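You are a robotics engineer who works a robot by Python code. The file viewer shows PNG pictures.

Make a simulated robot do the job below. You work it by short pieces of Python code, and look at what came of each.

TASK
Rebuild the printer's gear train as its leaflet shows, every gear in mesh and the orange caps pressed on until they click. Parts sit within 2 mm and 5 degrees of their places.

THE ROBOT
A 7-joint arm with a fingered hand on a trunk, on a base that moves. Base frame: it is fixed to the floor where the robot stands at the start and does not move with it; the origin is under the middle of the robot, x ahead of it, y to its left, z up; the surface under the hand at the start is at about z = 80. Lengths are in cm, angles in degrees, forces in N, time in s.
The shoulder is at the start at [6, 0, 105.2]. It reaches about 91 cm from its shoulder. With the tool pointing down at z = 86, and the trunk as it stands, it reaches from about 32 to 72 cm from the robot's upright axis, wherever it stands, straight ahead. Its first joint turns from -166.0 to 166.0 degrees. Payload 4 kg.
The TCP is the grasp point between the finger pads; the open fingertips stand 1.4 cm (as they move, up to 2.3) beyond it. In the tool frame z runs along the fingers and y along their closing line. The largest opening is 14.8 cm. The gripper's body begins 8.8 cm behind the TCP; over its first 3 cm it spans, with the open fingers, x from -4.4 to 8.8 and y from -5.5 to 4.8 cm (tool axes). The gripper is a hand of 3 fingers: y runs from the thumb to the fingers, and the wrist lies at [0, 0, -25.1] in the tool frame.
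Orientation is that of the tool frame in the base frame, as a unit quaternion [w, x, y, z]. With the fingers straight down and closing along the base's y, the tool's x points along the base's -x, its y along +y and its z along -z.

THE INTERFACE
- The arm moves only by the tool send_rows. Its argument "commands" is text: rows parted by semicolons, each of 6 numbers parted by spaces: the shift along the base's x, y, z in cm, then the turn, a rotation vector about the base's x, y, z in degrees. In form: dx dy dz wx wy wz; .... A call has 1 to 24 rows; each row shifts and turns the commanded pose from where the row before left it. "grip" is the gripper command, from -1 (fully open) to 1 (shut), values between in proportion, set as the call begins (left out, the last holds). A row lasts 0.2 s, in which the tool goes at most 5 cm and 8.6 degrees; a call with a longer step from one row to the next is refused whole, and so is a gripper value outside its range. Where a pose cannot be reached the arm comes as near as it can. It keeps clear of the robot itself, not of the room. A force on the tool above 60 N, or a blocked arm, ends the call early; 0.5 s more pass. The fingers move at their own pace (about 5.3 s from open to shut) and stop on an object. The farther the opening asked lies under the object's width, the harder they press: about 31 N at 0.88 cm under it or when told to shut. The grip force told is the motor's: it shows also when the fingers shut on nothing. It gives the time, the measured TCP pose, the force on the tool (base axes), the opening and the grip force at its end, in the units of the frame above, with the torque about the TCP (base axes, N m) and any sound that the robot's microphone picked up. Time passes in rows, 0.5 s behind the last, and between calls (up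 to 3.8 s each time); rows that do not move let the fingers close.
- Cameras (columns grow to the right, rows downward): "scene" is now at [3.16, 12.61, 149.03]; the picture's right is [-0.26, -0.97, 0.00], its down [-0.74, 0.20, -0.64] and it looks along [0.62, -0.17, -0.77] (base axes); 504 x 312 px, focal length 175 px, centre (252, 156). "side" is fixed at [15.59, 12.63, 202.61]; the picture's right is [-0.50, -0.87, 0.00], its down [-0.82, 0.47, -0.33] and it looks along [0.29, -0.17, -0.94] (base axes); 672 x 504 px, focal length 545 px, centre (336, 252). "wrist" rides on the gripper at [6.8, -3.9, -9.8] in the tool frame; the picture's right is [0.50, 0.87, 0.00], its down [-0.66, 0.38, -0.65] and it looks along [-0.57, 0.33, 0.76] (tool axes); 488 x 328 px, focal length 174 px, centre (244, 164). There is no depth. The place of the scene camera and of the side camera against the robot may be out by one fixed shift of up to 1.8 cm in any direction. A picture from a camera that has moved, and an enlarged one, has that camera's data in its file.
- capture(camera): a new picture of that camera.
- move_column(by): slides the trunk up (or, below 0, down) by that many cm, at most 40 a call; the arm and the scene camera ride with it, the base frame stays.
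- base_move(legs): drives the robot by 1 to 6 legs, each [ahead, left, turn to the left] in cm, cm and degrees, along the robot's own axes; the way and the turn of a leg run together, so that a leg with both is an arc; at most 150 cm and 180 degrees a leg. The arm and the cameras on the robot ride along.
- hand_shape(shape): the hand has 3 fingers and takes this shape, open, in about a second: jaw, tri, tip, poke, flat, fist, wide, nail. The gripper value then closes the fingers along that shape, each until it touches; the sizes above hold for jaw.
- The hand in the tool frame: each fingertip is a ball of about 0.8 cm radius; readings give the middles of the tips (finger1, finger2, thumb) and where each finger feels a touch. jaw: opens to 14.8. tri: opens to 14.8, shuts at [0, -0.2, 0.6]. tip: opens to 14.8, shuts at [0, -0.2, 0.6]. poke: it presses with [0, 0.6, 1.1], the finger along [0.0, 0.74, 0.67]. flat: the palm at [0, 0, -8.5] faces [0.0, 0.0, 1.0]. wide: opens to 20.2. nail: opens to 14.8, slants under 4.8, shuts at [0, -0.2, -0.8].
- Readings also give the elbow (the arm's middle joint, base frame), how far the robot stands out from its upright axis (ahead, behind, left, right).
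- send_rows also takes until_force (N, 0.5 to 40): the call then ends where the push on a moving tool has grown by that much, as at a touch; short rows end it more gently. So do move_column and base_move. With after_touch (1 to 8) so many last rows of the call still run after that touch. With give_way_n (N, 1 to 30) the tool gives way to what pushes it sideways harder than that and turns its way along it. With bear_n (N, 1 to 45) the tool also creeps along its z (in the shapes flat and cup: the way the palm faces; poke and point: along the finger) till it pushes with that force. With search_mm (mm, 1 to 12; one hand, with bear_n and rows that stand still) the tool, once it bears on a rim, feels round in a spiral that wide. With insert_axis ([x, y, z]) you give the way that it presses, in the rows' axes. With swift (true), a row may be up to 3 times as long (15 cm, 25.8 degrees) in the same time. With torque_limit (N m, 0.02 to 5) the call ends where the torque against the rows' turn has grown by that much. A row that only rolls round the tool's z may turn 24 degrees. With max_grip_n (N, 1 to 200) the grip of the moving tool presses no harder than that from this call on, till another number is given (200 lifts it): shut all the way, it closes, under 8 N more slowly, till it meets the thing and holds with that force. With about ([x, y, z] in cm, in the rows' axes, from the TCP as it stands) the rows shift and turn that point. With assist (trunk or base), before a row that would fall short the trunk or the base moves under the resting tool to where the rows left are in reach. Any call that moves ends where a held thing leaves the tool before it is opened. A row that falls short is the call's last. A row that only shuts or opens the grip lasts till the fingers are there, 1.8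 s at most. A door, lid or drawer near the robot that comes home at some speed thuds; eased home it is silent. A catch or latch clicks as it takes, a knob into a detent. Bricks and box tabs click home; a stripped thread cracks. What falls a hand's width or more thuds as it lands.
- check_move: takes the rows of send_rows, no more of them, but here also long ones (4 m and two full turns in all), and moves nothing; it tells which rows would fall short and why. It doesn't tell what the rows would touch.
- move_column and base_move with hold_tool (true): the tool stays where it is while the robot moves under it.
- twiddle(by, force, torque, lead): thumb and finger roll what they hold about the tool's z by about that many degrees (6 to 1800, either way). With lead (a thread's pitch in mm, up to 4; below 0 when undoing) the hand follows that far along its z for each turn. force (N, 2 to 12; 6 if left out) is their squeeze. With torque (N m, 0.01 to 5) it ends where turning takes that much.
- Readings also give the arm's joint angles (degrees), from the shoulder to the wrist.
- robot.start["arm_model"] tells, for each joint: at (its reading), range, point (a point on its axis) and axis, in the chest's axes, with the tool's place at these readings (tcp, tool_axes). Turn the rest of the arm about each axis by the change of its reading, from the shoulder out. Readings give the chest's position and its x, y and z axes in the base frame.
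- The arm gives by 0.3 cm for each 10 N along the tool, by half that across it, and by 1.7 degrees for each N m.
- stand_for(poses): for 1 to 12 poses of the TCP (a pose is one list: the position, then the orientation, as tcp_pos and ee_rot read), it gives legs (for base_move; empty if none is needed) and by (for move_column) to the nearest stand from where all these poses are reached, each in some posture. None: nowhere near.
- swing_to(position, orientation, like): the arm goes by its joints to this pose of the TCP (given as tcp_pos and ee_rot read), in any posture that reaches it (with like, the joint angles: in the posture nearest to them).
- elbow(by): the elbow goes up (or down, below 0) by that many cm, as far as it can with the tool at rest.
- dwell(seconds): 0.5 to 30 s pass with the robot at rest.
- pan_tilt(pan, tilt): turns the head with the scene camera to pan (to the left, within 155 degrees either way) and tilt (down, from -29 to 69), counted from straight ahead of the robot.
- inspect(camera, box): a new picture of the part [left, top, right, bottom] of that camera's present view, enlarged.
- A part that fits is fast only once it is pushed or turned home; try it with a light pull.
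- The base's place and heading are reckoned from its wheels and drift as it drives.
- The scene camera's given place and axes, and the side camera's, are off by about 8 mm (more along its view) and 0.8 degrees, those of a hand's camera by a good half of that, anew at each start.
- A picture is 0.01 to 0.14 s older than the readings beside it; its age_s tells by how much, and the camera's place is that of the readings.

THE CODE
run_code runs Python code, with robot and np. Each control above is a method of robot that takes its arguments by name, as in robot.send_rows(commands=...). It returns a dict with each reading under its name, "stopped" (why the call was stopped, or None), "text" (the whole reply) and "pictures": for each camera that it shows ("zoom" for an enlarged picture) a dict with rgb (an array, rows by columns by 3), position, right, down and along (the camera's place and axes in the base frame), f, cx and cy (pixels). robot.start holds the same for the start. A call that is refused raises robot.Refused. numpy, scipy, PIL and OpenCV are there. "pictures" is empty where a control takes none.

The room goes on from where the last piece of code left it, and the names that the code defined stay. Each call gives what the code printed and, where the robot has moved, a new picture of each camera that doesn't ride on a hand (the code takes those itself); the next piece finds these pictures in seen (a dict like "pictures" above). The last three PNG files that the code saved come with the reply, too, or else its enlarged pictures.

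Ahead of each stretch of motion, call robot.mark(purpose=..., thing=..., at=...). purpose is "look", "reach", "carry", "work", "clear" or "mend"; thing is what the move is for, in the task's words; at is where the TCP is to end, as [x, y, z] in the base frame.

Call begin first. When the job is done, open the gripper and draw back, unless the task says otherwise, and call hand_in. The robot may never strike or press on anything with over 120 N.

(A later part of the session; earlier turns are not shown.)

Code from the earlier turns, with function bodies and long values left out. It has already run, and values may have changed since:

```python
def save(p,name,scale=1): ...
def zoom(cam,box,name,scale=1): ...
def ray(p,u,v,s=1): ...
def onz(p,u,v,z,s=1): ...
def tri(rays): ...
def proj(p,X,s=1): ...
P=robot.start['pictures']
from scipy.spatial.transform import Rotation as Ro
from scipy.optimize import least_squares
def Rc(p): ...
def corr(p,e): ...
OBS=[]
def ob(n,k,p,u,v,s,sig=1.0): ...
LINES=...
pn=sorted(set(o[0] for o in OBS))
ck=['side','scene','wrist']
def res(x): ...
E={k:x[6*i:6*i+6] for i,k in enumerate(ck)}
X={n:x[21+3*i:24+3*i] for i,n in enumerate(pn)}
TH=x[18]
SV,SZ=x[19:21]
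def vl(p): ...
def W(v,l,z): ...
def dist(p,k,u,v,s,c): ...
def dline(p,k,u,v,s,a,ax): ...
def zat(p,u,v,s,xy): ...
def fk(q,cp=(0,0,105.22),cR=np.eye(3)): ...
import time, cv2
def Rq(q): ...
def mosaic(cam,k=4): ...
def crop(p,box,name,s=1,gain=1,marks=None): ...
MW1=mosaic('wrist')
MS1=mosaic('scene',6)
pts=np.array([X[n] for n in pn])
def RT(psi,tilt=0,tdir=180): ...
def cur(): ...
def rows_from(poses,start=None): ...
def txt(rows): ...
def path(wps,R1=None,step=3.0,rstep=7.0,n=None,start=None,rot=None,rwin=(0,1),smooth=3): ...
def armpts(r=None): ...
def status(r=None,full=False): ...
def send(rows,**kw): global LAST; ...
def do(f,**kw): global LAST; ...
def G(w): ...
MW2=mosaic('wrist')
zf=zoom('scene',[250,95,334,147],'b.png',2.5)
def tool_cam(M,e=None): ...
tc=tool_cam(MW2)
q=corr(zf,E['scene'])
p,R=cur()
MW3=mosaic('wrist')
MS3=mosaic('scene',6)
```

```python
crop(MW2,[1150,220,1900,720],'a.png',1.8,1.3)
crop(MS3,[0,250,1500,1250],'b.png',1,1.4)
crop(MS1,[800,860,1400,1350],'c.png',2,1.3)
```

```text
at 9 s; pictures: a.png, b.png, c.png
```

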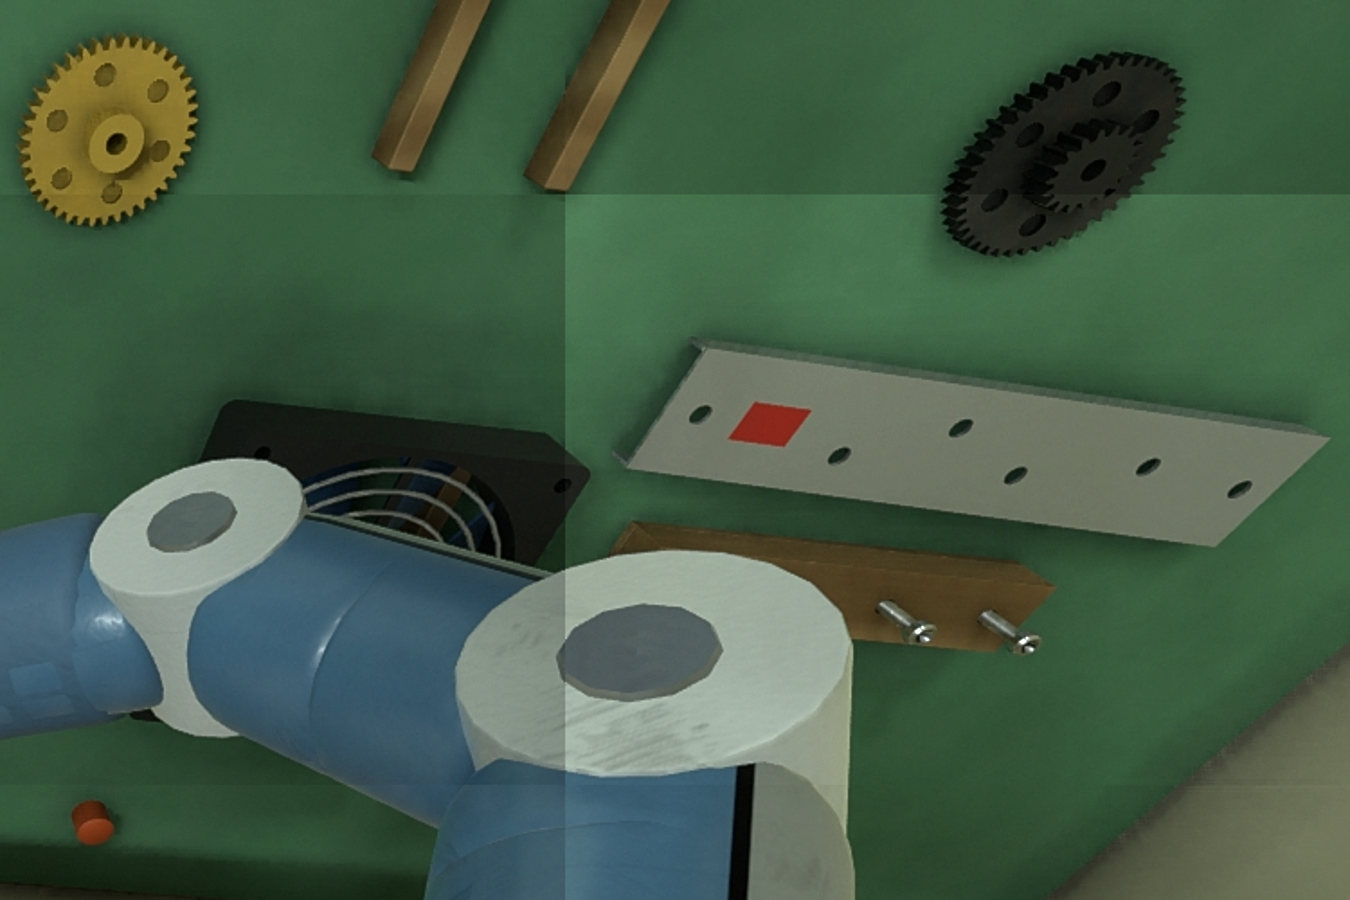

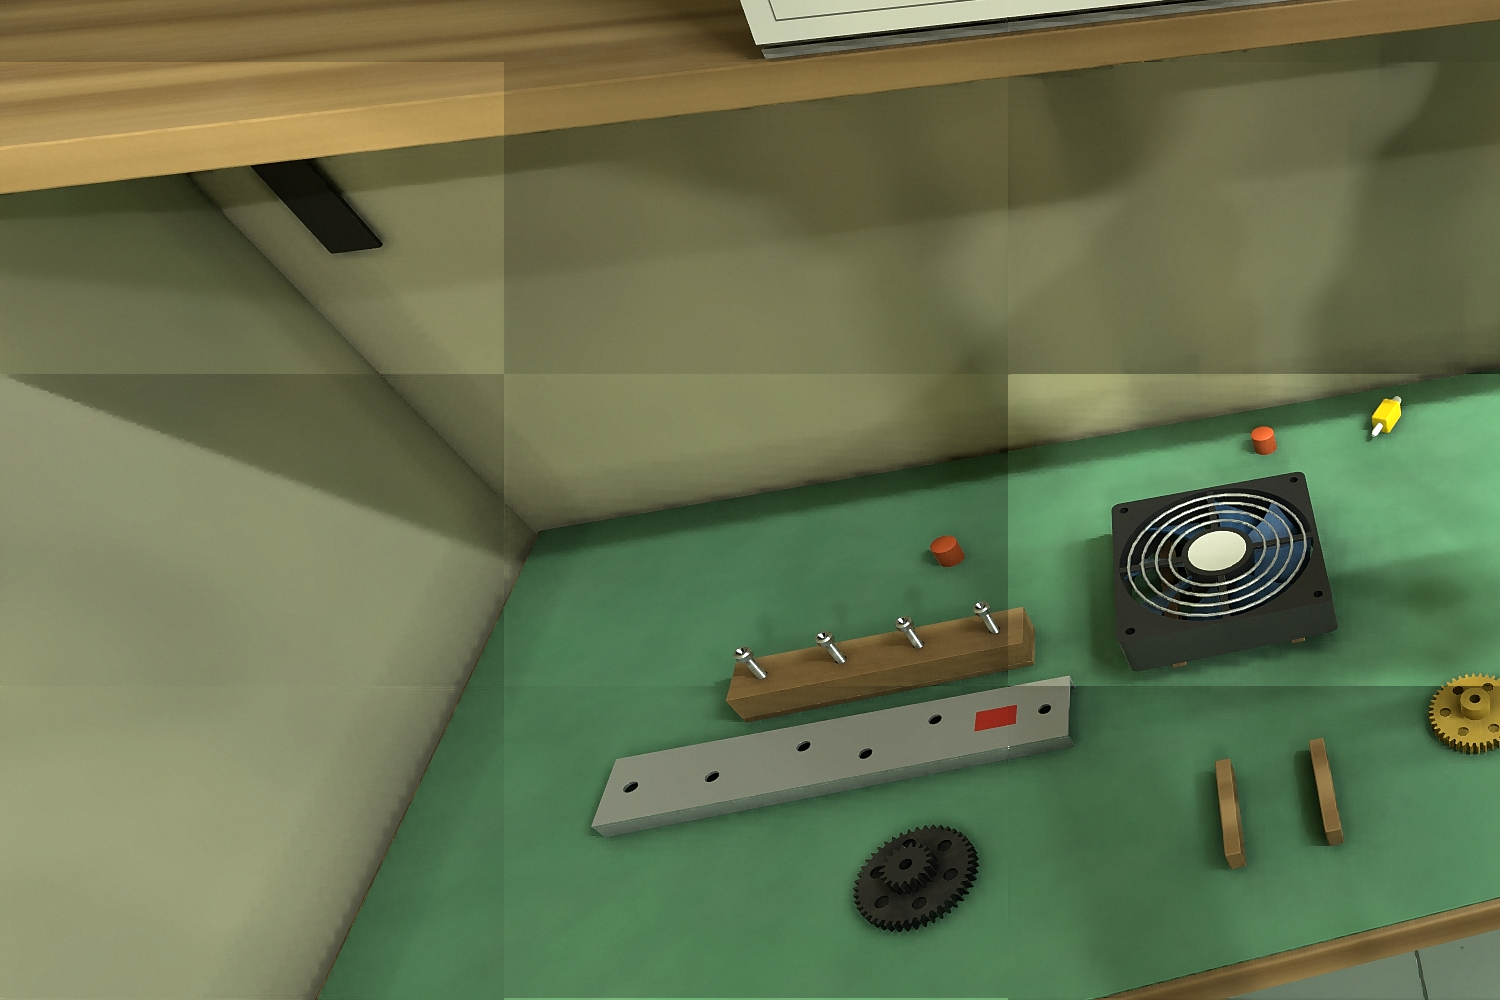

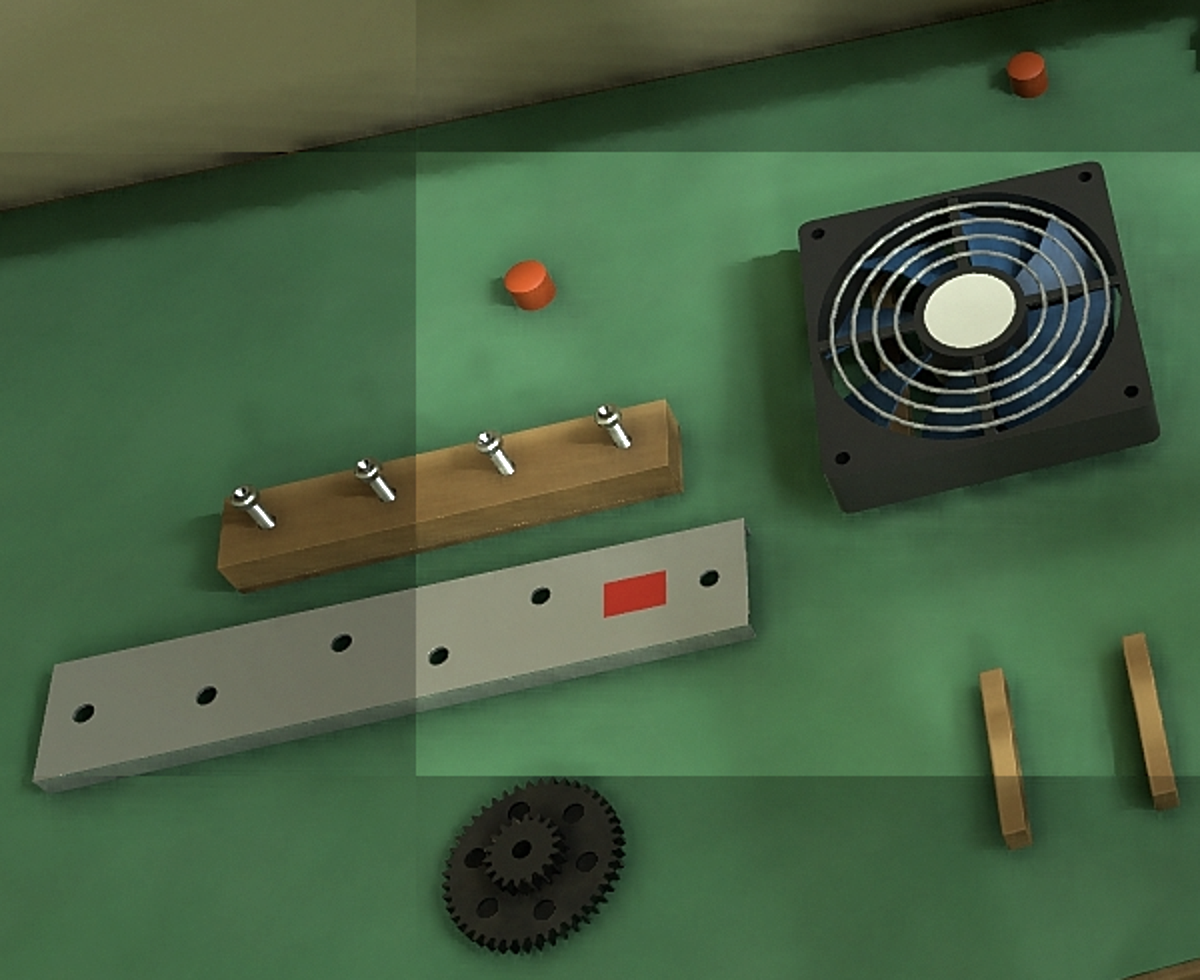

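```python
VIEWS={}; O2=[]; L2=[]
def addview(name,M,cam=None,stand=1): VIEWS[name]=dict(cam=cam or M['cam'],pos=np.array(M['position'],float),R=Rc(M),stand=stand)
def add(view,M,org,s,d,sig=1.0,stand=1):
    if view not in VIEWS: addview(view,M,stand=stand)
    for n,(u,v) in d.items(): O2.append((n,view,(org[0]+u/s-M['cx'])/M['f'],(org[1]+v/s-M['cy'])/M['f'],sig/M['f']))
for k in ck: addview(k+'0',P[k],k,0)
for n,k,p,u,v,sig in OBS:
    if n not in('bench','footL','footR'): add(k+'0',p,(0,0),1,{n:(u,v)},1.0)
for k,p,u,v in LINES: L2.append((k+'0',(u-p['cx'])/p['f'],(v-p['cy'])/p['f']))
add('w3',MW3,(0,200),2,dict(pB=(49,332),pY=(544,276),pK=(1024,476),cFR=(213,528)))
add('w3',MW3,(620,70),2,dict(pW=(147,607),mot=(564,602),pL=(819,776),cNL=(1091,75),cFL=(890,968)))
add('w3',MW3,(0,0),.7,dict(gY=(982,346),box1=(486,587),hL=(1318,485)),2)
add('s3',MS3,(1500,650),2,dict(gW=(174,168),gB=(1251,133),cFL=(281,427),cFR=(1072,260),cNR=(1280,498),cNL=(415,704),pL=(442,414),pW=(669,396),pK=(764,329),pY=(908,341),pB=(1041,283),pR=(1188,255),mot=(515,490)))
add('w2',MW2,(330,0),1.5,dict(pR=(210,241),pB=(377,275),pY=(538,256),pK=(669,331),pW=(794,283),mot=(917,308),pL=(1005,342),cNL=(1096,117),cFL=(1043,489),cFR=(293,400),gB=(56,517),gY=(1327,449),gW=(962,797)))
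add('w1',MW1,(660,300),1.7,dict(pR=(198,295),pB=(329,363),pY=(477,404),pK=(548,482),pW=(666,491),pL=(797,586),mot=(722,492),cNR=(237,46),cFR=(129,325),cFL=(741,611),cNL=(911,427),gY=(948,640),gW=(537,759),box1=(299,730),box2=(51,659),cap2=(727,985),cap1=(1056,1032)))
add('s1',MS1,(1420,840),2,dict(gW=(313,209),gY=(136,605),gB=(1179,179),box1=(566,93),box2=(785,23),cFL=(394,466),cFR=(1018,315),cNR=(1161,535),cNL=(491,713),pL=(510,497),pW=(685,479),pK=(759,418),pY=(868,427),pB=(971,377),pR=(1087,353),mot=(571,535)))
add('w2',MW2,(1150,220),1.8,dict(gK=(1094,170),hL=(700,414),hW=(839,455),hK=(960,428),hY=(1016,475),hB=(1148,466),hR=(1240,489),b2=(628,467),b3=(707,348),b4=(1330,437),b1=(1215,547),cap2=(96,831)))
add('s3',MS3,(0,250),1,dict(gK=(905,864),hL=(1044,709),hW=(935,719),hK=(865,753),hY=(803,746),hB=(712,776),hR=(630,787),cap1=(944,544),cap2=(1262,433),gY=(1475,698)),1.3)
add('s1',MS1,(800,860),2,dict(gK=(521,849),hL=(709,578),hW=(540,595),hK=(438,655),hY=(341,643),hB=(206,695),hR=(83,713),cap1=(526,277),cap2=(1026,66),b1=(54,664),b2=(744,518),b3=(749,624),b4=(33,780)))
for vw,M,u,v in [('s3',MS3,0,443),('s3',MS3,1499,269),('s3',MS3,760,354),('w2',MW2,500+200/1.3,400+629/1.3),('w2',MW2,500+1090/1.3,400+681/1.3)]: L2.append((vw,(u-M['cx'])/M['f'],(v-M['cy'])/M['f']))
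GROUPS=[['cFL','cFR','cNR','cNL'],['pW','pK','pY','pB'],['pL','pR'],['hR','hB','hY','hK','hW','hL','b1','b2','b3','b4'],['gY','gB'],['gW','gK'],['cap1','cap2']]
CT_POS=np.array([6.66,-3.85,-9.7]); CT_R=Rc(tool_cam(MW2,np.zeros(6)))
print([tool_cam(M,np.zeros(6))['position'] for M in (MW1,MW2,MW3)],CT_R)
CT_POS=np.mean([tool_cam(M,np.zeros(6))['position'] for M in (MW1,MW2,MW3)],0)
def rv(a): return Ro.from_rotvec(np.radians(a)).as_matrix()
def BA(show=None):
    global E,X,CAMS,SV,SZ,STH
    pn=sorted(set(o[0] for o in O2)); vn=list(VIEWS); st=sorted(set(v['stand'] for v in VIEWS.values())-{1})
    pi=np.array([pn.index(o[0]) for o in O2]); vi=np.array([vn.index(o[1]) for o in O2]); uv=np.array([o[2:4] for o in O2]); sg=np.array([o[4] for o in O2])
    a=21; b=a+3*len(st); c=b+6*len(vn)
    def cams(x):
        out=[]
        for i,n in enumerate(vn):
            V=VIEWS[n]; e=x[6*ck.index(V['cam']):][:6]+x[b+6*i:b+6*i+6]
            p=V['pos']+V['R']@e[:3]; R=V['R']@rv(e[3:])
            if V['stand']!=1:
                d=x[a+3*st.index(V['stand']):][:3]; Z=rv([0,0,d[2]]); p=Z@p+[d[0],d[1],0]; R=Z@R
            out.append((p,R))
        return out
    def res(x):
        C=cams(x); Xs=x[c:].reshape(-1,3); cp=np.array([q[0] for q in C]); cR=np.array([q[1] for q in C])
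        d=np.einsum('nji,nj->ni',cR[vi],Xs[pi]-cp[vi]); r=list(((d[:,:2]/d[:,2:]-uv)/sg[:,None]/.7).ravel())
        for i,k in enumerate(ck): r+=list(x[6*i:6*i+6]/([.3,.3,.4,.3,.3,.3] if k=='wrist' else [.9,.9,1.2,.6,.6,.6]))
        r+=list(x[a:b]/.4)
        for i,n in enumerate(vn): r+=list(x[b+6*i:b+6*i+6]/(np.array([.05]*3+[.08]*3) if VIEWS[n]['cam']=='wrist' else np.array([.04]*3+[.03]*3)))
        for g in GROUPS:
            z=Xs[[pn.index(n) for n in g],2]; r+=list((z-z.mean())/.015)
        e_=np.array([np.cos(x[18]),np.sin(x[18]),0])
        for vw,u,v in L2:
            o,R=C[vn.index(vw)]; d=R@[u,v,1]; t=(x[19]-o@e_)/(d@e_); r.append(((o+t*d)[2]-x[20])/0.15)
        e=x[12:18]; d=(CT_R@rv(e[3:])).T@(np.array([-2.31,1.335,-.77])-CT_POS-CT_R@e[:3]); r.append((976+694.8*d[0]/d[2]-985.4)/2)
        return np.array(r)
    x0=np.concatenate([E[k] for k in ck]+[[TH,SV,SZ],np.zeros(c-a)]+[X[n] for n in pn])
    sol=least_squares(res,x0,loss='soft_l1',f_scale=2); x=sol.x
    E={k:x[6*i:6*i+6] for i,k in enumerate(ck)}; X.update({n:x[c+3*i:c+3*i+3] for i,n in enumerate(pn)}); CAMS=dict(zip(vn,cams(x))); STH,SV,SZ=x[18:21]
    sd=np.sqrt(np.diag(np.linalg.inv(sol.jac.T@sol.jac)))
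    print(E,'sd wrist',sd[12:18],'\nshelf',np.degrees(x[18]),x[19:21],sd[19:21],'drift',x[a:b],'rms',np.sqrt(np.mean(sol.fun**2)))
    for i,n in enumerate(vn):
        if show is None or i>=len(vn)-3: print(n,x[b+6*i:b+6*i+6])
    rr=sol.fun[:2*len(O2)].reshape(-1,2); print('outliers',[(o[0],o[1],q) for o,q in zip(O2,rr) if np.abs(q).max()>2.2])
    for i,n in enumerate(pn):
        if show is None or n in show: print(n,vl(X[n]),sd[c+3*i:c+3*i+3])
def fitted(M,view):
    q=dict(M); q['position']=CAMS[view][0]; q['right'],q['down'],q['along']=CAMS[view][1].T; return q
BA()
```

```text
[array([ 6.61, -3.84, -9.69]), array([ 6.62, -3.93, -9.66]), array([ 6.85, -3.81, -9.62])] [[ 0.5  -0.66 -0.56]
 [ 0.87  0.38  0.33]
 [ 0.   -0.65  0.76]]
{'side': array([ 0.39,  1.26,  1.37, -0.2 , -0.3 ,  0.33]), 'scene': array([ 0.49,  0.37,  0.42, -0.3 , -0.47,  0.92]), 'wrist': array([-0.17,  0.07, -0.26, -0.33, -0.11,  0.26])} sd wrist [0.06 0.24 0.31 0.08 0.14 0.16] 
shelf -25.772199323497052 [ 55.46 110.38] [0.18 0.35] drift [-0.    0.26 -0.1 ] rms 0.5196201079929702
side0 [ 0.  0.  0. -0. -0.  0.]
scene0 [-0.01  0.01 -0.   -0.01 -0.01  0.01]
wrist0 [-0.02 -0.02  0.03  0.08 -0.02 -0.  ]
w3 [-0.02  0.01  0.04 -0.06 -0.01 -0.03]
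s3 [-0.01 -0.   -0.   -0.    0.   -0.02]
w2 [ 0.04 -0.03 -0.04 -0.03 -0.05  0.08]
w1 [-0.    0.05 -0.04 -0.01  0.07 -0.03]
s1 [ 0.02 -0.01  0.    0.01  0.01  0.01]
outliers [('pW', 'w1', array([-0.28,  2.82]))]
b1 [53.18 77.47 80.76] [0.34 0.21 0.35]
b2 [52.41 53.63 80.76] [0.27 0.15 0.35]
b3 [48.04 53.73 80.75] [0.27 0.14 0.35]
b4 [48.78 77.56 80.75] [0.34 0.2  0.35]
box1 [60.57  9.08 83.65] [0.17 0.1  0.35]
box2 [61.67 -1.36 83.68] [0.17 0.1  0.36]
cFL [45.62 21.71 83.42] [0.2  0.08 0.34]
cFR [45.47 -3.2  83.41] [0.17 0.07 0.34]
cNL [35.68 21.75 83.41] [0.21 0.07 0.34]
cNR [35.54 -3.14 83.42] [0.18 0.07 0.34]
cap1 [65.93 61.32 80.87] [0.29 0.2  0.36]
cap2 [71.59 40.31 80.87] [0.24 0.17 0.36]
gB [ 51.02 -14.4   81.29] [0.16 0.08 0.35]
gK [41.54 61.39 81.31] [0.3  0.15 0.35]
gW [59.4  20.28 81.31] [0.19 0.11 0.35]
gY [43.88 31.83 81.3 ] [0.22 0.09 0.35]
hB [50.46 72.17 80.76] [0.32 0.19 0.35]
hK [49.81 64.38 80.75] [0.3  0.17 0.35]
hL [50.28 55.   80.75] [0.27 0.15 0.35]
hR [50.93 76.24 80.76] [0.33 0.2  0.35]
hW [51.21 60.89 80.76] [0.29 0.17 0.35]
hY [51.26 67.73 80.76] [0.31 0.18 0.35]
lf1 [ 56.32  13.09 112.89] [0.19 0.1  0.36]
lf2 [ 56.3    8.59 112.85] [0.18 0.1  0.36]
mot [40.62 17.05 84.62] [0.2  0.07 0.35]
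pB [40.89  2.55 87.98] [0.18 0.06 0.34]
pK [41.37 10.3  87.97] [0.18 0.06 0.34]
pL [40.65 19.64 88.25] [0.2  0.07 0.34]
pR [40.52 -1.49 88.26] [0.17 0.06 0.34]
pW [39.86 13.76 87.97] [0.19 0.06 0.34]
pY [39.98  6.96 87.98] [0.18 0.06 0.34]
at 9 s; pictures: none, as the robot has not moved
```

```python
def ballpts(cam,c,rad,n=40):
    d=c-cam['position']; L=np.linalg.norm(d); d=d/L; a=np.cross(d,[0,0,1.]); a/=np.linalg.norm(a); b=np.cross(d,a); t=np.linspace(0,2*np.pi,n,endpoint=False)
    return c+rad/np.sqrt(1-(rad/L)**2)*(np.outer(np.cos(t),a)+np.outer(np.sin(t),b))
p,R=cur(); tips=[p+R@np.array(t) for t in [(2.31,1.335,-.78),(-2.31,1.335,-.78),(0,-2.67,-.78)]]
w3=fitted(MW3,'w3'); s3=fitted(MS3,'s3')
crop(MW3,[620,440,1350,900],'a.png',1.8,1.3,proj(w3,np.vstack([ballpts(w3,t,.8) for t in tips])))
crop(MS3,[1600,690,1900,880],'b.png',4,1.3,proj(s3,np.vstack([ballpts(s3,t,.8) for t in tips])))
wr=p+R@[0,0,-25.1]
crop(MS3,[1600,0,2200,700],'c.png',1.4,1.5,proj(s3,ballpts(s3,wr,3.7,80)))
for a,b in [((620+207/2,70+862/2),(1500+641/2,650+297/2))]:
    q=tri([ray(w3,*a),ray(s3,*b)]); print(R.T@(q[0]-p),q[1])
print('foot z',zat(s3,1500+409/2,650+779/2,1,onz(s3,1500+427/2,650+703/2,83.42)))
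```

```text
[ 0.97 -4.72 -1.12] [0.0, 0.0]
foot z 79.99707095461613
at 9 s; pictures: a.png, b.png, c.png
```

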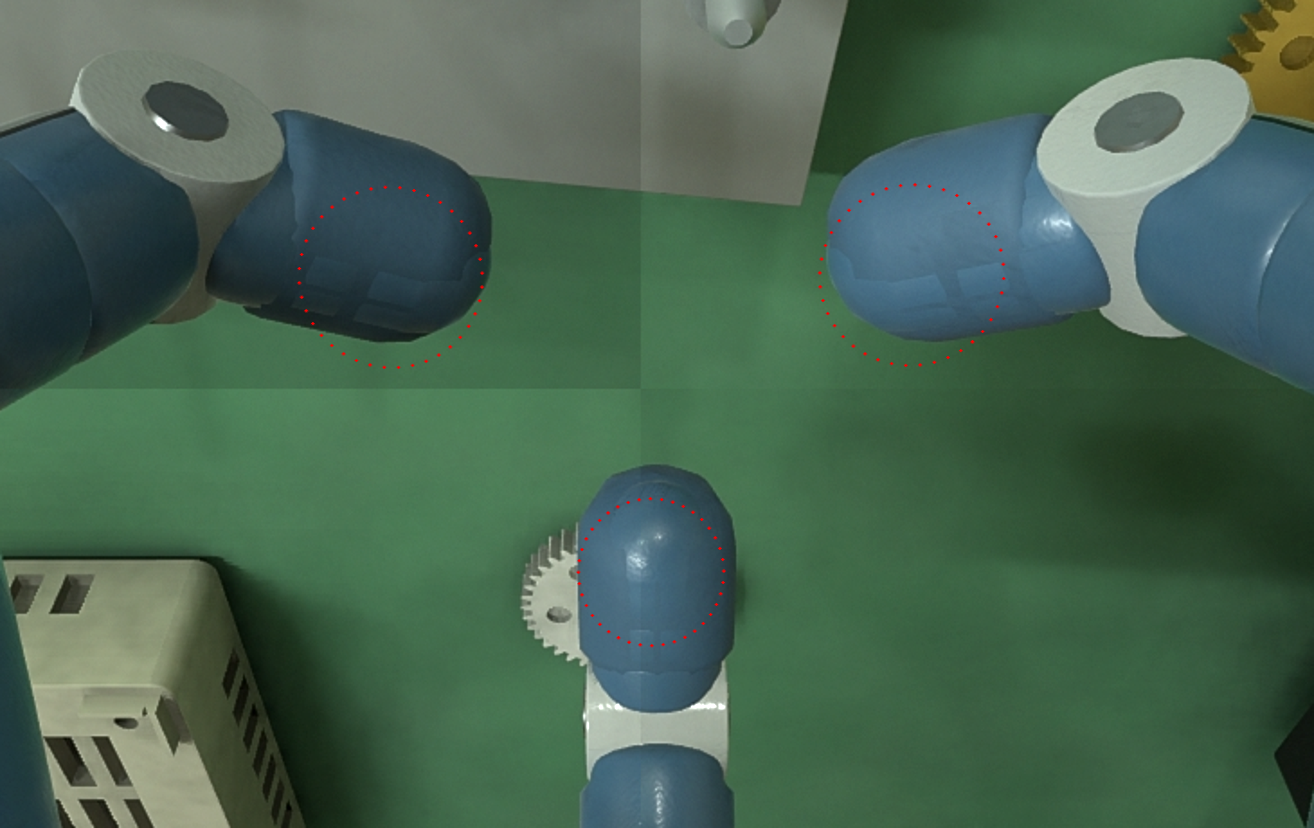

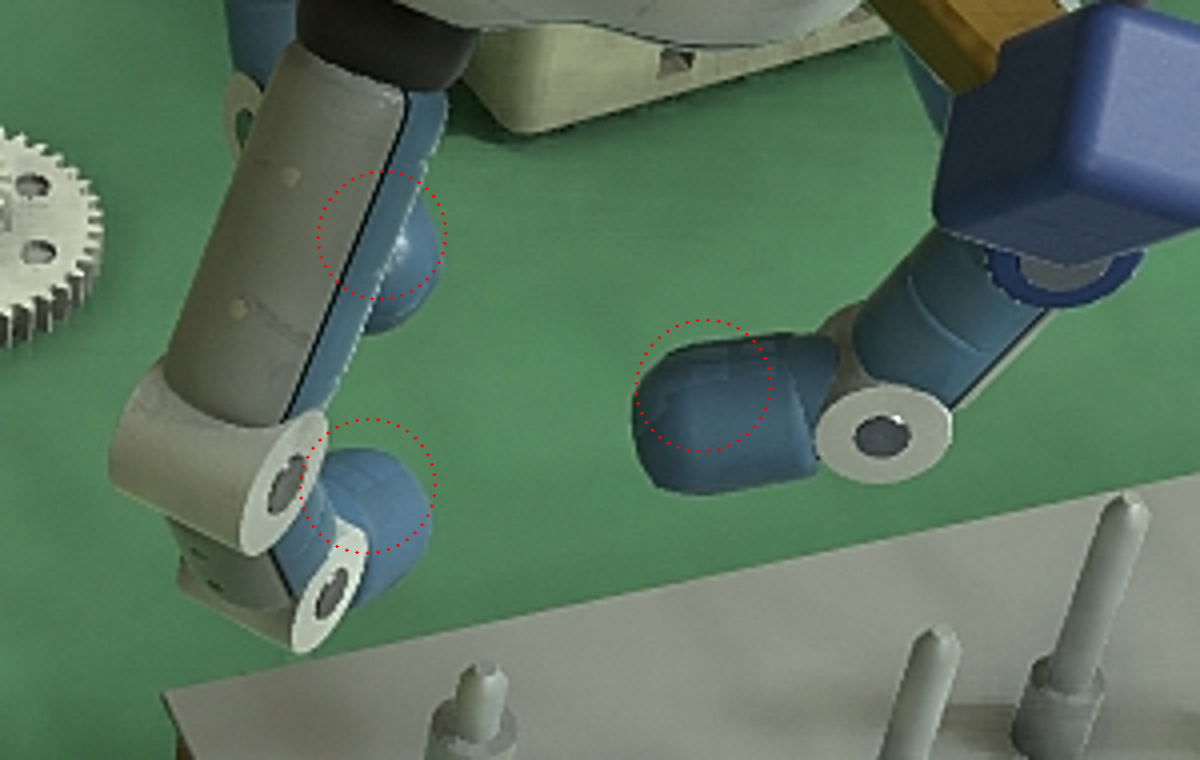

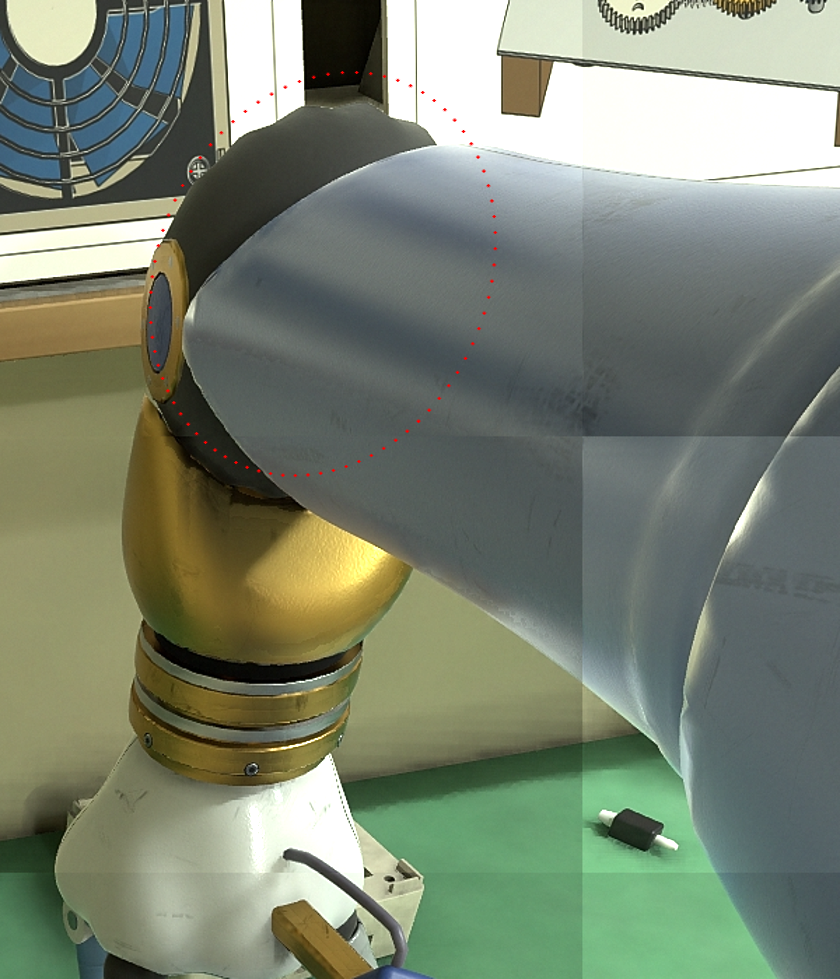

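```python
import inspect as _i
TIPOBS=[((-2.31,1.335,-.78),(985.4,740.5)),((2.31,1.335,-.78),(1132,575.5)),((0,-2.67,-.78),(840.5,576))]
ZPRI={}
def BA(show=None):
    global E,X,CAMS,SV,SZ,STH
    pn=sorted(set(o[0] for o in O2)); vn=list(VIEWS); st=sorted(set(v['stand'] for v in VIEWS.values())-{STAND})
    pi=np.array([pn.index(o[0]) for o in O2]); vi=np.array([vn.index(o[1]) for o in O2]); uv=np.array([o[2:4] for o in O2]); sg=np.array([o[4] for o in O2])
    a=21; b=a+3*len(st); c=b+6*len(vn)
    def cams(x):
        out=[]
        for i,n in enumerate(vn):
            V=VIEWS[n]; e=x[6*ck.index(V['cam']):][:6]+x[b+6*i:b+6*i+6]
            p=V['pos']+V['R']@e[:3]; R=V['R']@rv(e[3:])
            if V['stand']!=STAND:
                d=x[a+3*st.index(V['stand']):][:3]; Z=rv([0,0,d[2]]); p=Z@p+[d[0],d[1],0]; R=Z@R
            out.append((p,R))
        return out
    def res(x):
        C=cams(x); Xs=x[c:].reshape(-1,3); cp=np.array([q[0] for q in C]); cR=np.array([q[1] for q in C])
        d=np.einsum('nji,nj->ni',cR[vi],Xs[pi]-cp[vi]); r=list(((d[:,:2]/d[:,2:]-uv)/sg[:,None]/.7).ravel())
        for i,k in enumerate(ck): r+=list(x[6*i:6*i+6]/([.3,.3,.4,.3,.3,.3] if k=='wrist' else [.9,.9,1.2,.6,.6,.6]))
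        r+=list(x[a:b]/.4)
        for i,n in enumerate(vn): r+=list(x[b+6*i:b+6*i+6]/(np.array([.05]*3+[.08]*3) if VIEWS[n]['cam']=='wrist' else np.array([.04]*3+[.03]*3)))
        for g in GROUPS:
            z=Xs[[pn.index(n) for n in g],2]; r+=list((z-z.mean())/.015)
        for n,(z,s) in ZPRI.items(): r.append((Xs[pn.index(n),2]-z)/s)
        e_=np.array([np.cos(x[18]),np.sin(x[18]),0])
        for vw,u,v in L2:
            o,R=C[vn.index(vw)]; d=R@[u,v,1]; t=(x[19]-o@e_)/(d@e_); r.append(((o+t*d)[2]-x[20])/0.15)
        e=x[12:18]
        for t,m in TIPOBS:
            d=(CT_R@rv(e[3:])).T@(np.array(t)-CT_POS-CT_R@e[:3]); r+=list((np.array([976,656])+694.8*d[:2]/d[2]-m)/[2.5,4])
        return np.array(r)
    x0=np.concatenate([E[k] for k in ck]+[[TH,SV,SZ],np.zeros(c-a)]+[X[n] for n in pn])
    sol=least_squares(res,x0,loss='soft_l1',f_scale=2); x=sol.x
    E={k:x[6*i:6*i+6] for i,k in enumerate(ck)}; X.update({n:x[c+3*i:c+3*i+3] for i,n in enumerate(pn)}); CAMS=dict(zip(vn,cams(x))); STH,SV,SZ=x[18:21]
    sd=np.sqrt(np.diag(np.linalg.inv(sol.jac.T@sol.jac)))
    print(E,'sd wrist',sd[12:18],'\nshelf',np.degrees(x[18]),x[19:21],sd[19:21],'drift',x[a:b],'rms',np.sqrt(np.mean(sol.fun**2)))
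    for i,n in enumerate(vn):
        if show is None or i>=len(vn)-3: print(n,x[b+6*i:b+6*i+6])
    rr=sol.fun[:2*len(O2)].reshape(-1,2); print('outliers',[(o[0],o[1],q) for o,q in zip(O2,rr) if np.abs(q).max()>2.2])
    for i,n in enumerate(pn):
        if show is None or n in show: print(n,vl(X[n]),sd[c+3*i:c+3*i+3])
STAND=1
BA(['gW','pW','cFL','gY'])
send(path([W(50.3,32.3,90.2)],RT(186),n=7))
do(robot.move_column,by=-8.8)
MW4=mosaic('wrist'); MS4=mosaic('scene',6)
pts=np.array([X[n] for n in pn])
crop(MW4,[0,0,1952,1312],'a.png',.7,1.2,proj(corr(MW4,E['wrist']),pts))
crop(MS4,[700,0,2300,1200],'b.png',.9,1.2)
```

```text
{'side': array([ 0.22,  1.1 ,  1.38, -0.19, -0.27,  0.44]), 'scene': array([ 0.33,  0.15,  0.5 , -0.3 , -0.4 ,  1.01]), 'wrist': array([-0.14,  0.29, -0.21, -0.34, -0.19,  0.34])} sd wrist [0.03 0.04 0.12 0.08 0.11 0.14] 
shelf -25.89396237491841 [ 55.61 110.48] [0.13 0.13] drift [-0.01  0.19 -0.1 ] rms 0.5217010345421095
w2 [ 0.04 -0.04 -0.04 -0.03 -0.05  0.08]
w1 [-0.01  0.04 -0.05 -0.    0.06 -0.03]
s1 [ 0.02 -0.01  0.01  0.01  0.01  0.01]
outliers [('pW', 'w1', array([-0.33,  2.8 ]))]
cFL [45.82 21.74 83.54] [0.1  0.06 0.12]
gW [59.59 20.29 81.43] [0.11 0.08 0.13]
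gY [44.1  31.86 81.42] [0.11 0.07 0.12]
pW [40.05 13.81 88.09] [0.08 0.05 0.11]
t 11.3 stop: None | vlz [50.25 32.25 89.94] psi 185.58 zaxis deg [-0.34 -0.12] F [-0.62  0.37  0.5 ] T [-0.01 -0.   -0.02] w 3.84 ff 0.1
   tips [[2.31, 1.23, -0.82], [-2.3, 1.31, -0.7], [0.0, -2.67, -0.83]] q [-43.1, 7.3, -38.9, 93.0, 4.5, 81.6, -61.8] chest z 83.26 elbow [ 17.74  29.62 116.4 ] wrist [ 50.29  32.36 115.03] slope 8.7
   > joints allow a turn about the tool's z of: [280.0, -110.0]
t 12.9 stop: None | vlz [50.28 32.07 81.32] psi 185.73 zaxis deg [-0.23 -0.23] F [-0.91 -0.88  5.9 ] T [-0.17  0.11 -0.01] w 3.87 ff 0.0
   tips [[2.31, 1.23, -0.82], [-2.3, 1.31, -0.7], [0.04, -2.62, -0.86]] q [-44.3, 7.5, -40.3, 92.5, 4.6, 82.1, -61.9] chest z 74.42 elbow [ 17.9   29.62 107.23] wrist [ 50.4   32.34 106.45] slope 8.2
   > touch: [-, -, [0.44, -2.86, -0.15]]
at 13 s; pictures: scene, side, a.png, b.png
```

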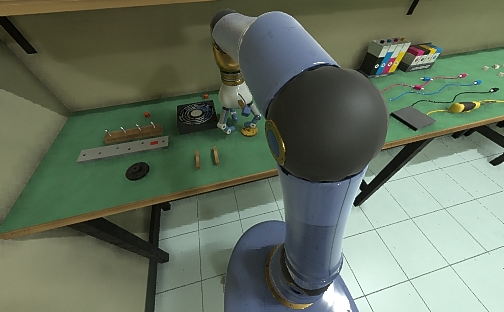

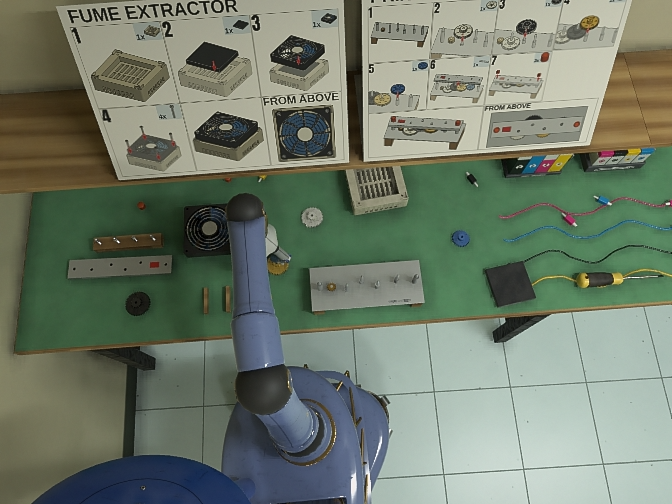

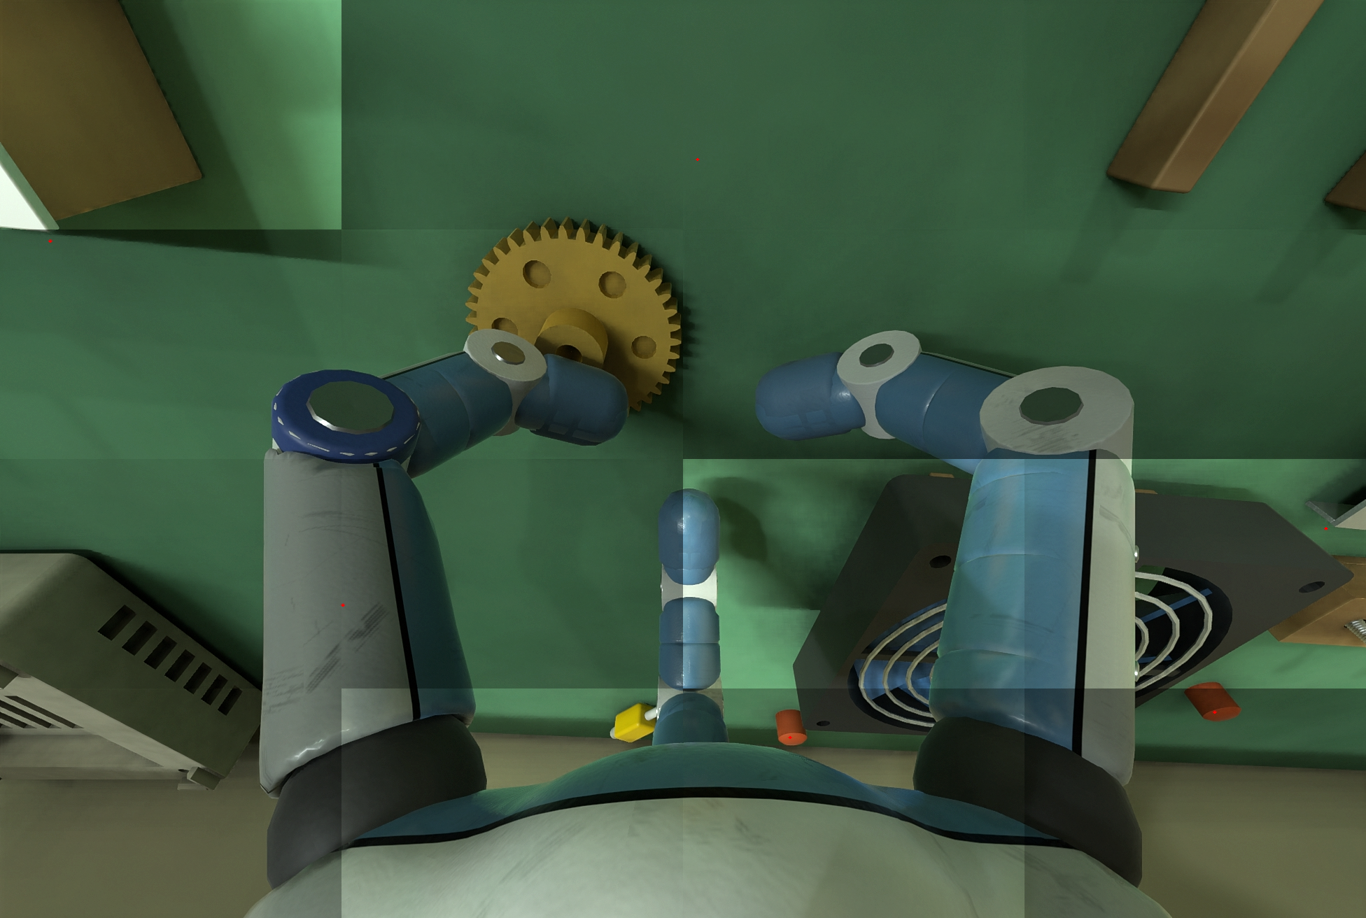

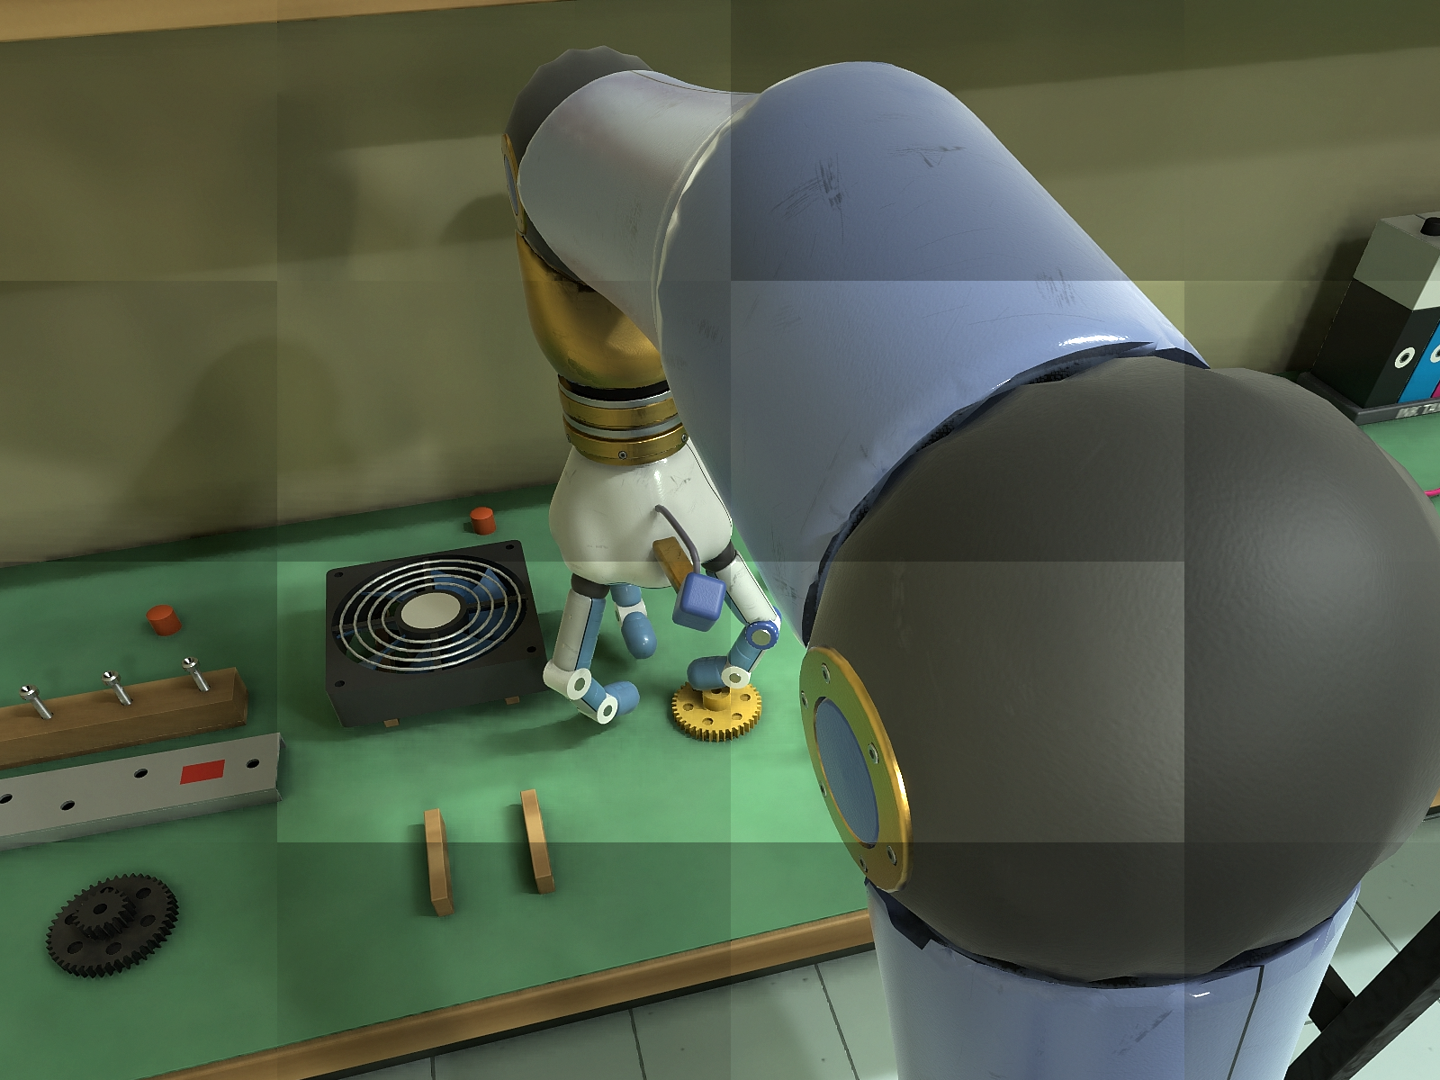

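```python
def sidediff(ref,name):
    s=robot.capture(camera='side')['pictures']['side']['rgb']
    d=np.abs(cv2.GaussianBlur(s,(3,3),0).astype(int)-cv2.GaussianBlur(ref,(3,3),0).astype(int))
    save(np.clip(d*3,0,255).astype(np.uint8)[150:370],name,2); return s
sidediff(P['side']['rgb'],'a.png')
crop(MS4,[0,0,1600,1200],'b.png',1,1.2,proj(corr(MS4,E['scene']),pts))
crop(MW4,[640,290,1020,660],'c.png',3,1.5)
s4=corr(MS4,E['scene']); p,R=cur(); wr=p+R@[0,0,-25.1]
print([round(float(np.linalg.norm(np.cross(wr-o,d))),2) for o,d in [ray(s4,700+u/.9,v/.9) for u,v in [(600,46),(566,49),(540,66),(635,57),(513,110)]]])
print(vl(onz(s4,700+717/.9,691/.9,81.45)))
```

```text
[3.52, 3.64, 3.67, 3.45, 3.71]
[48.35 29.18 81.45]
at 13 s; pictures: a.png, b.png, c.png
```

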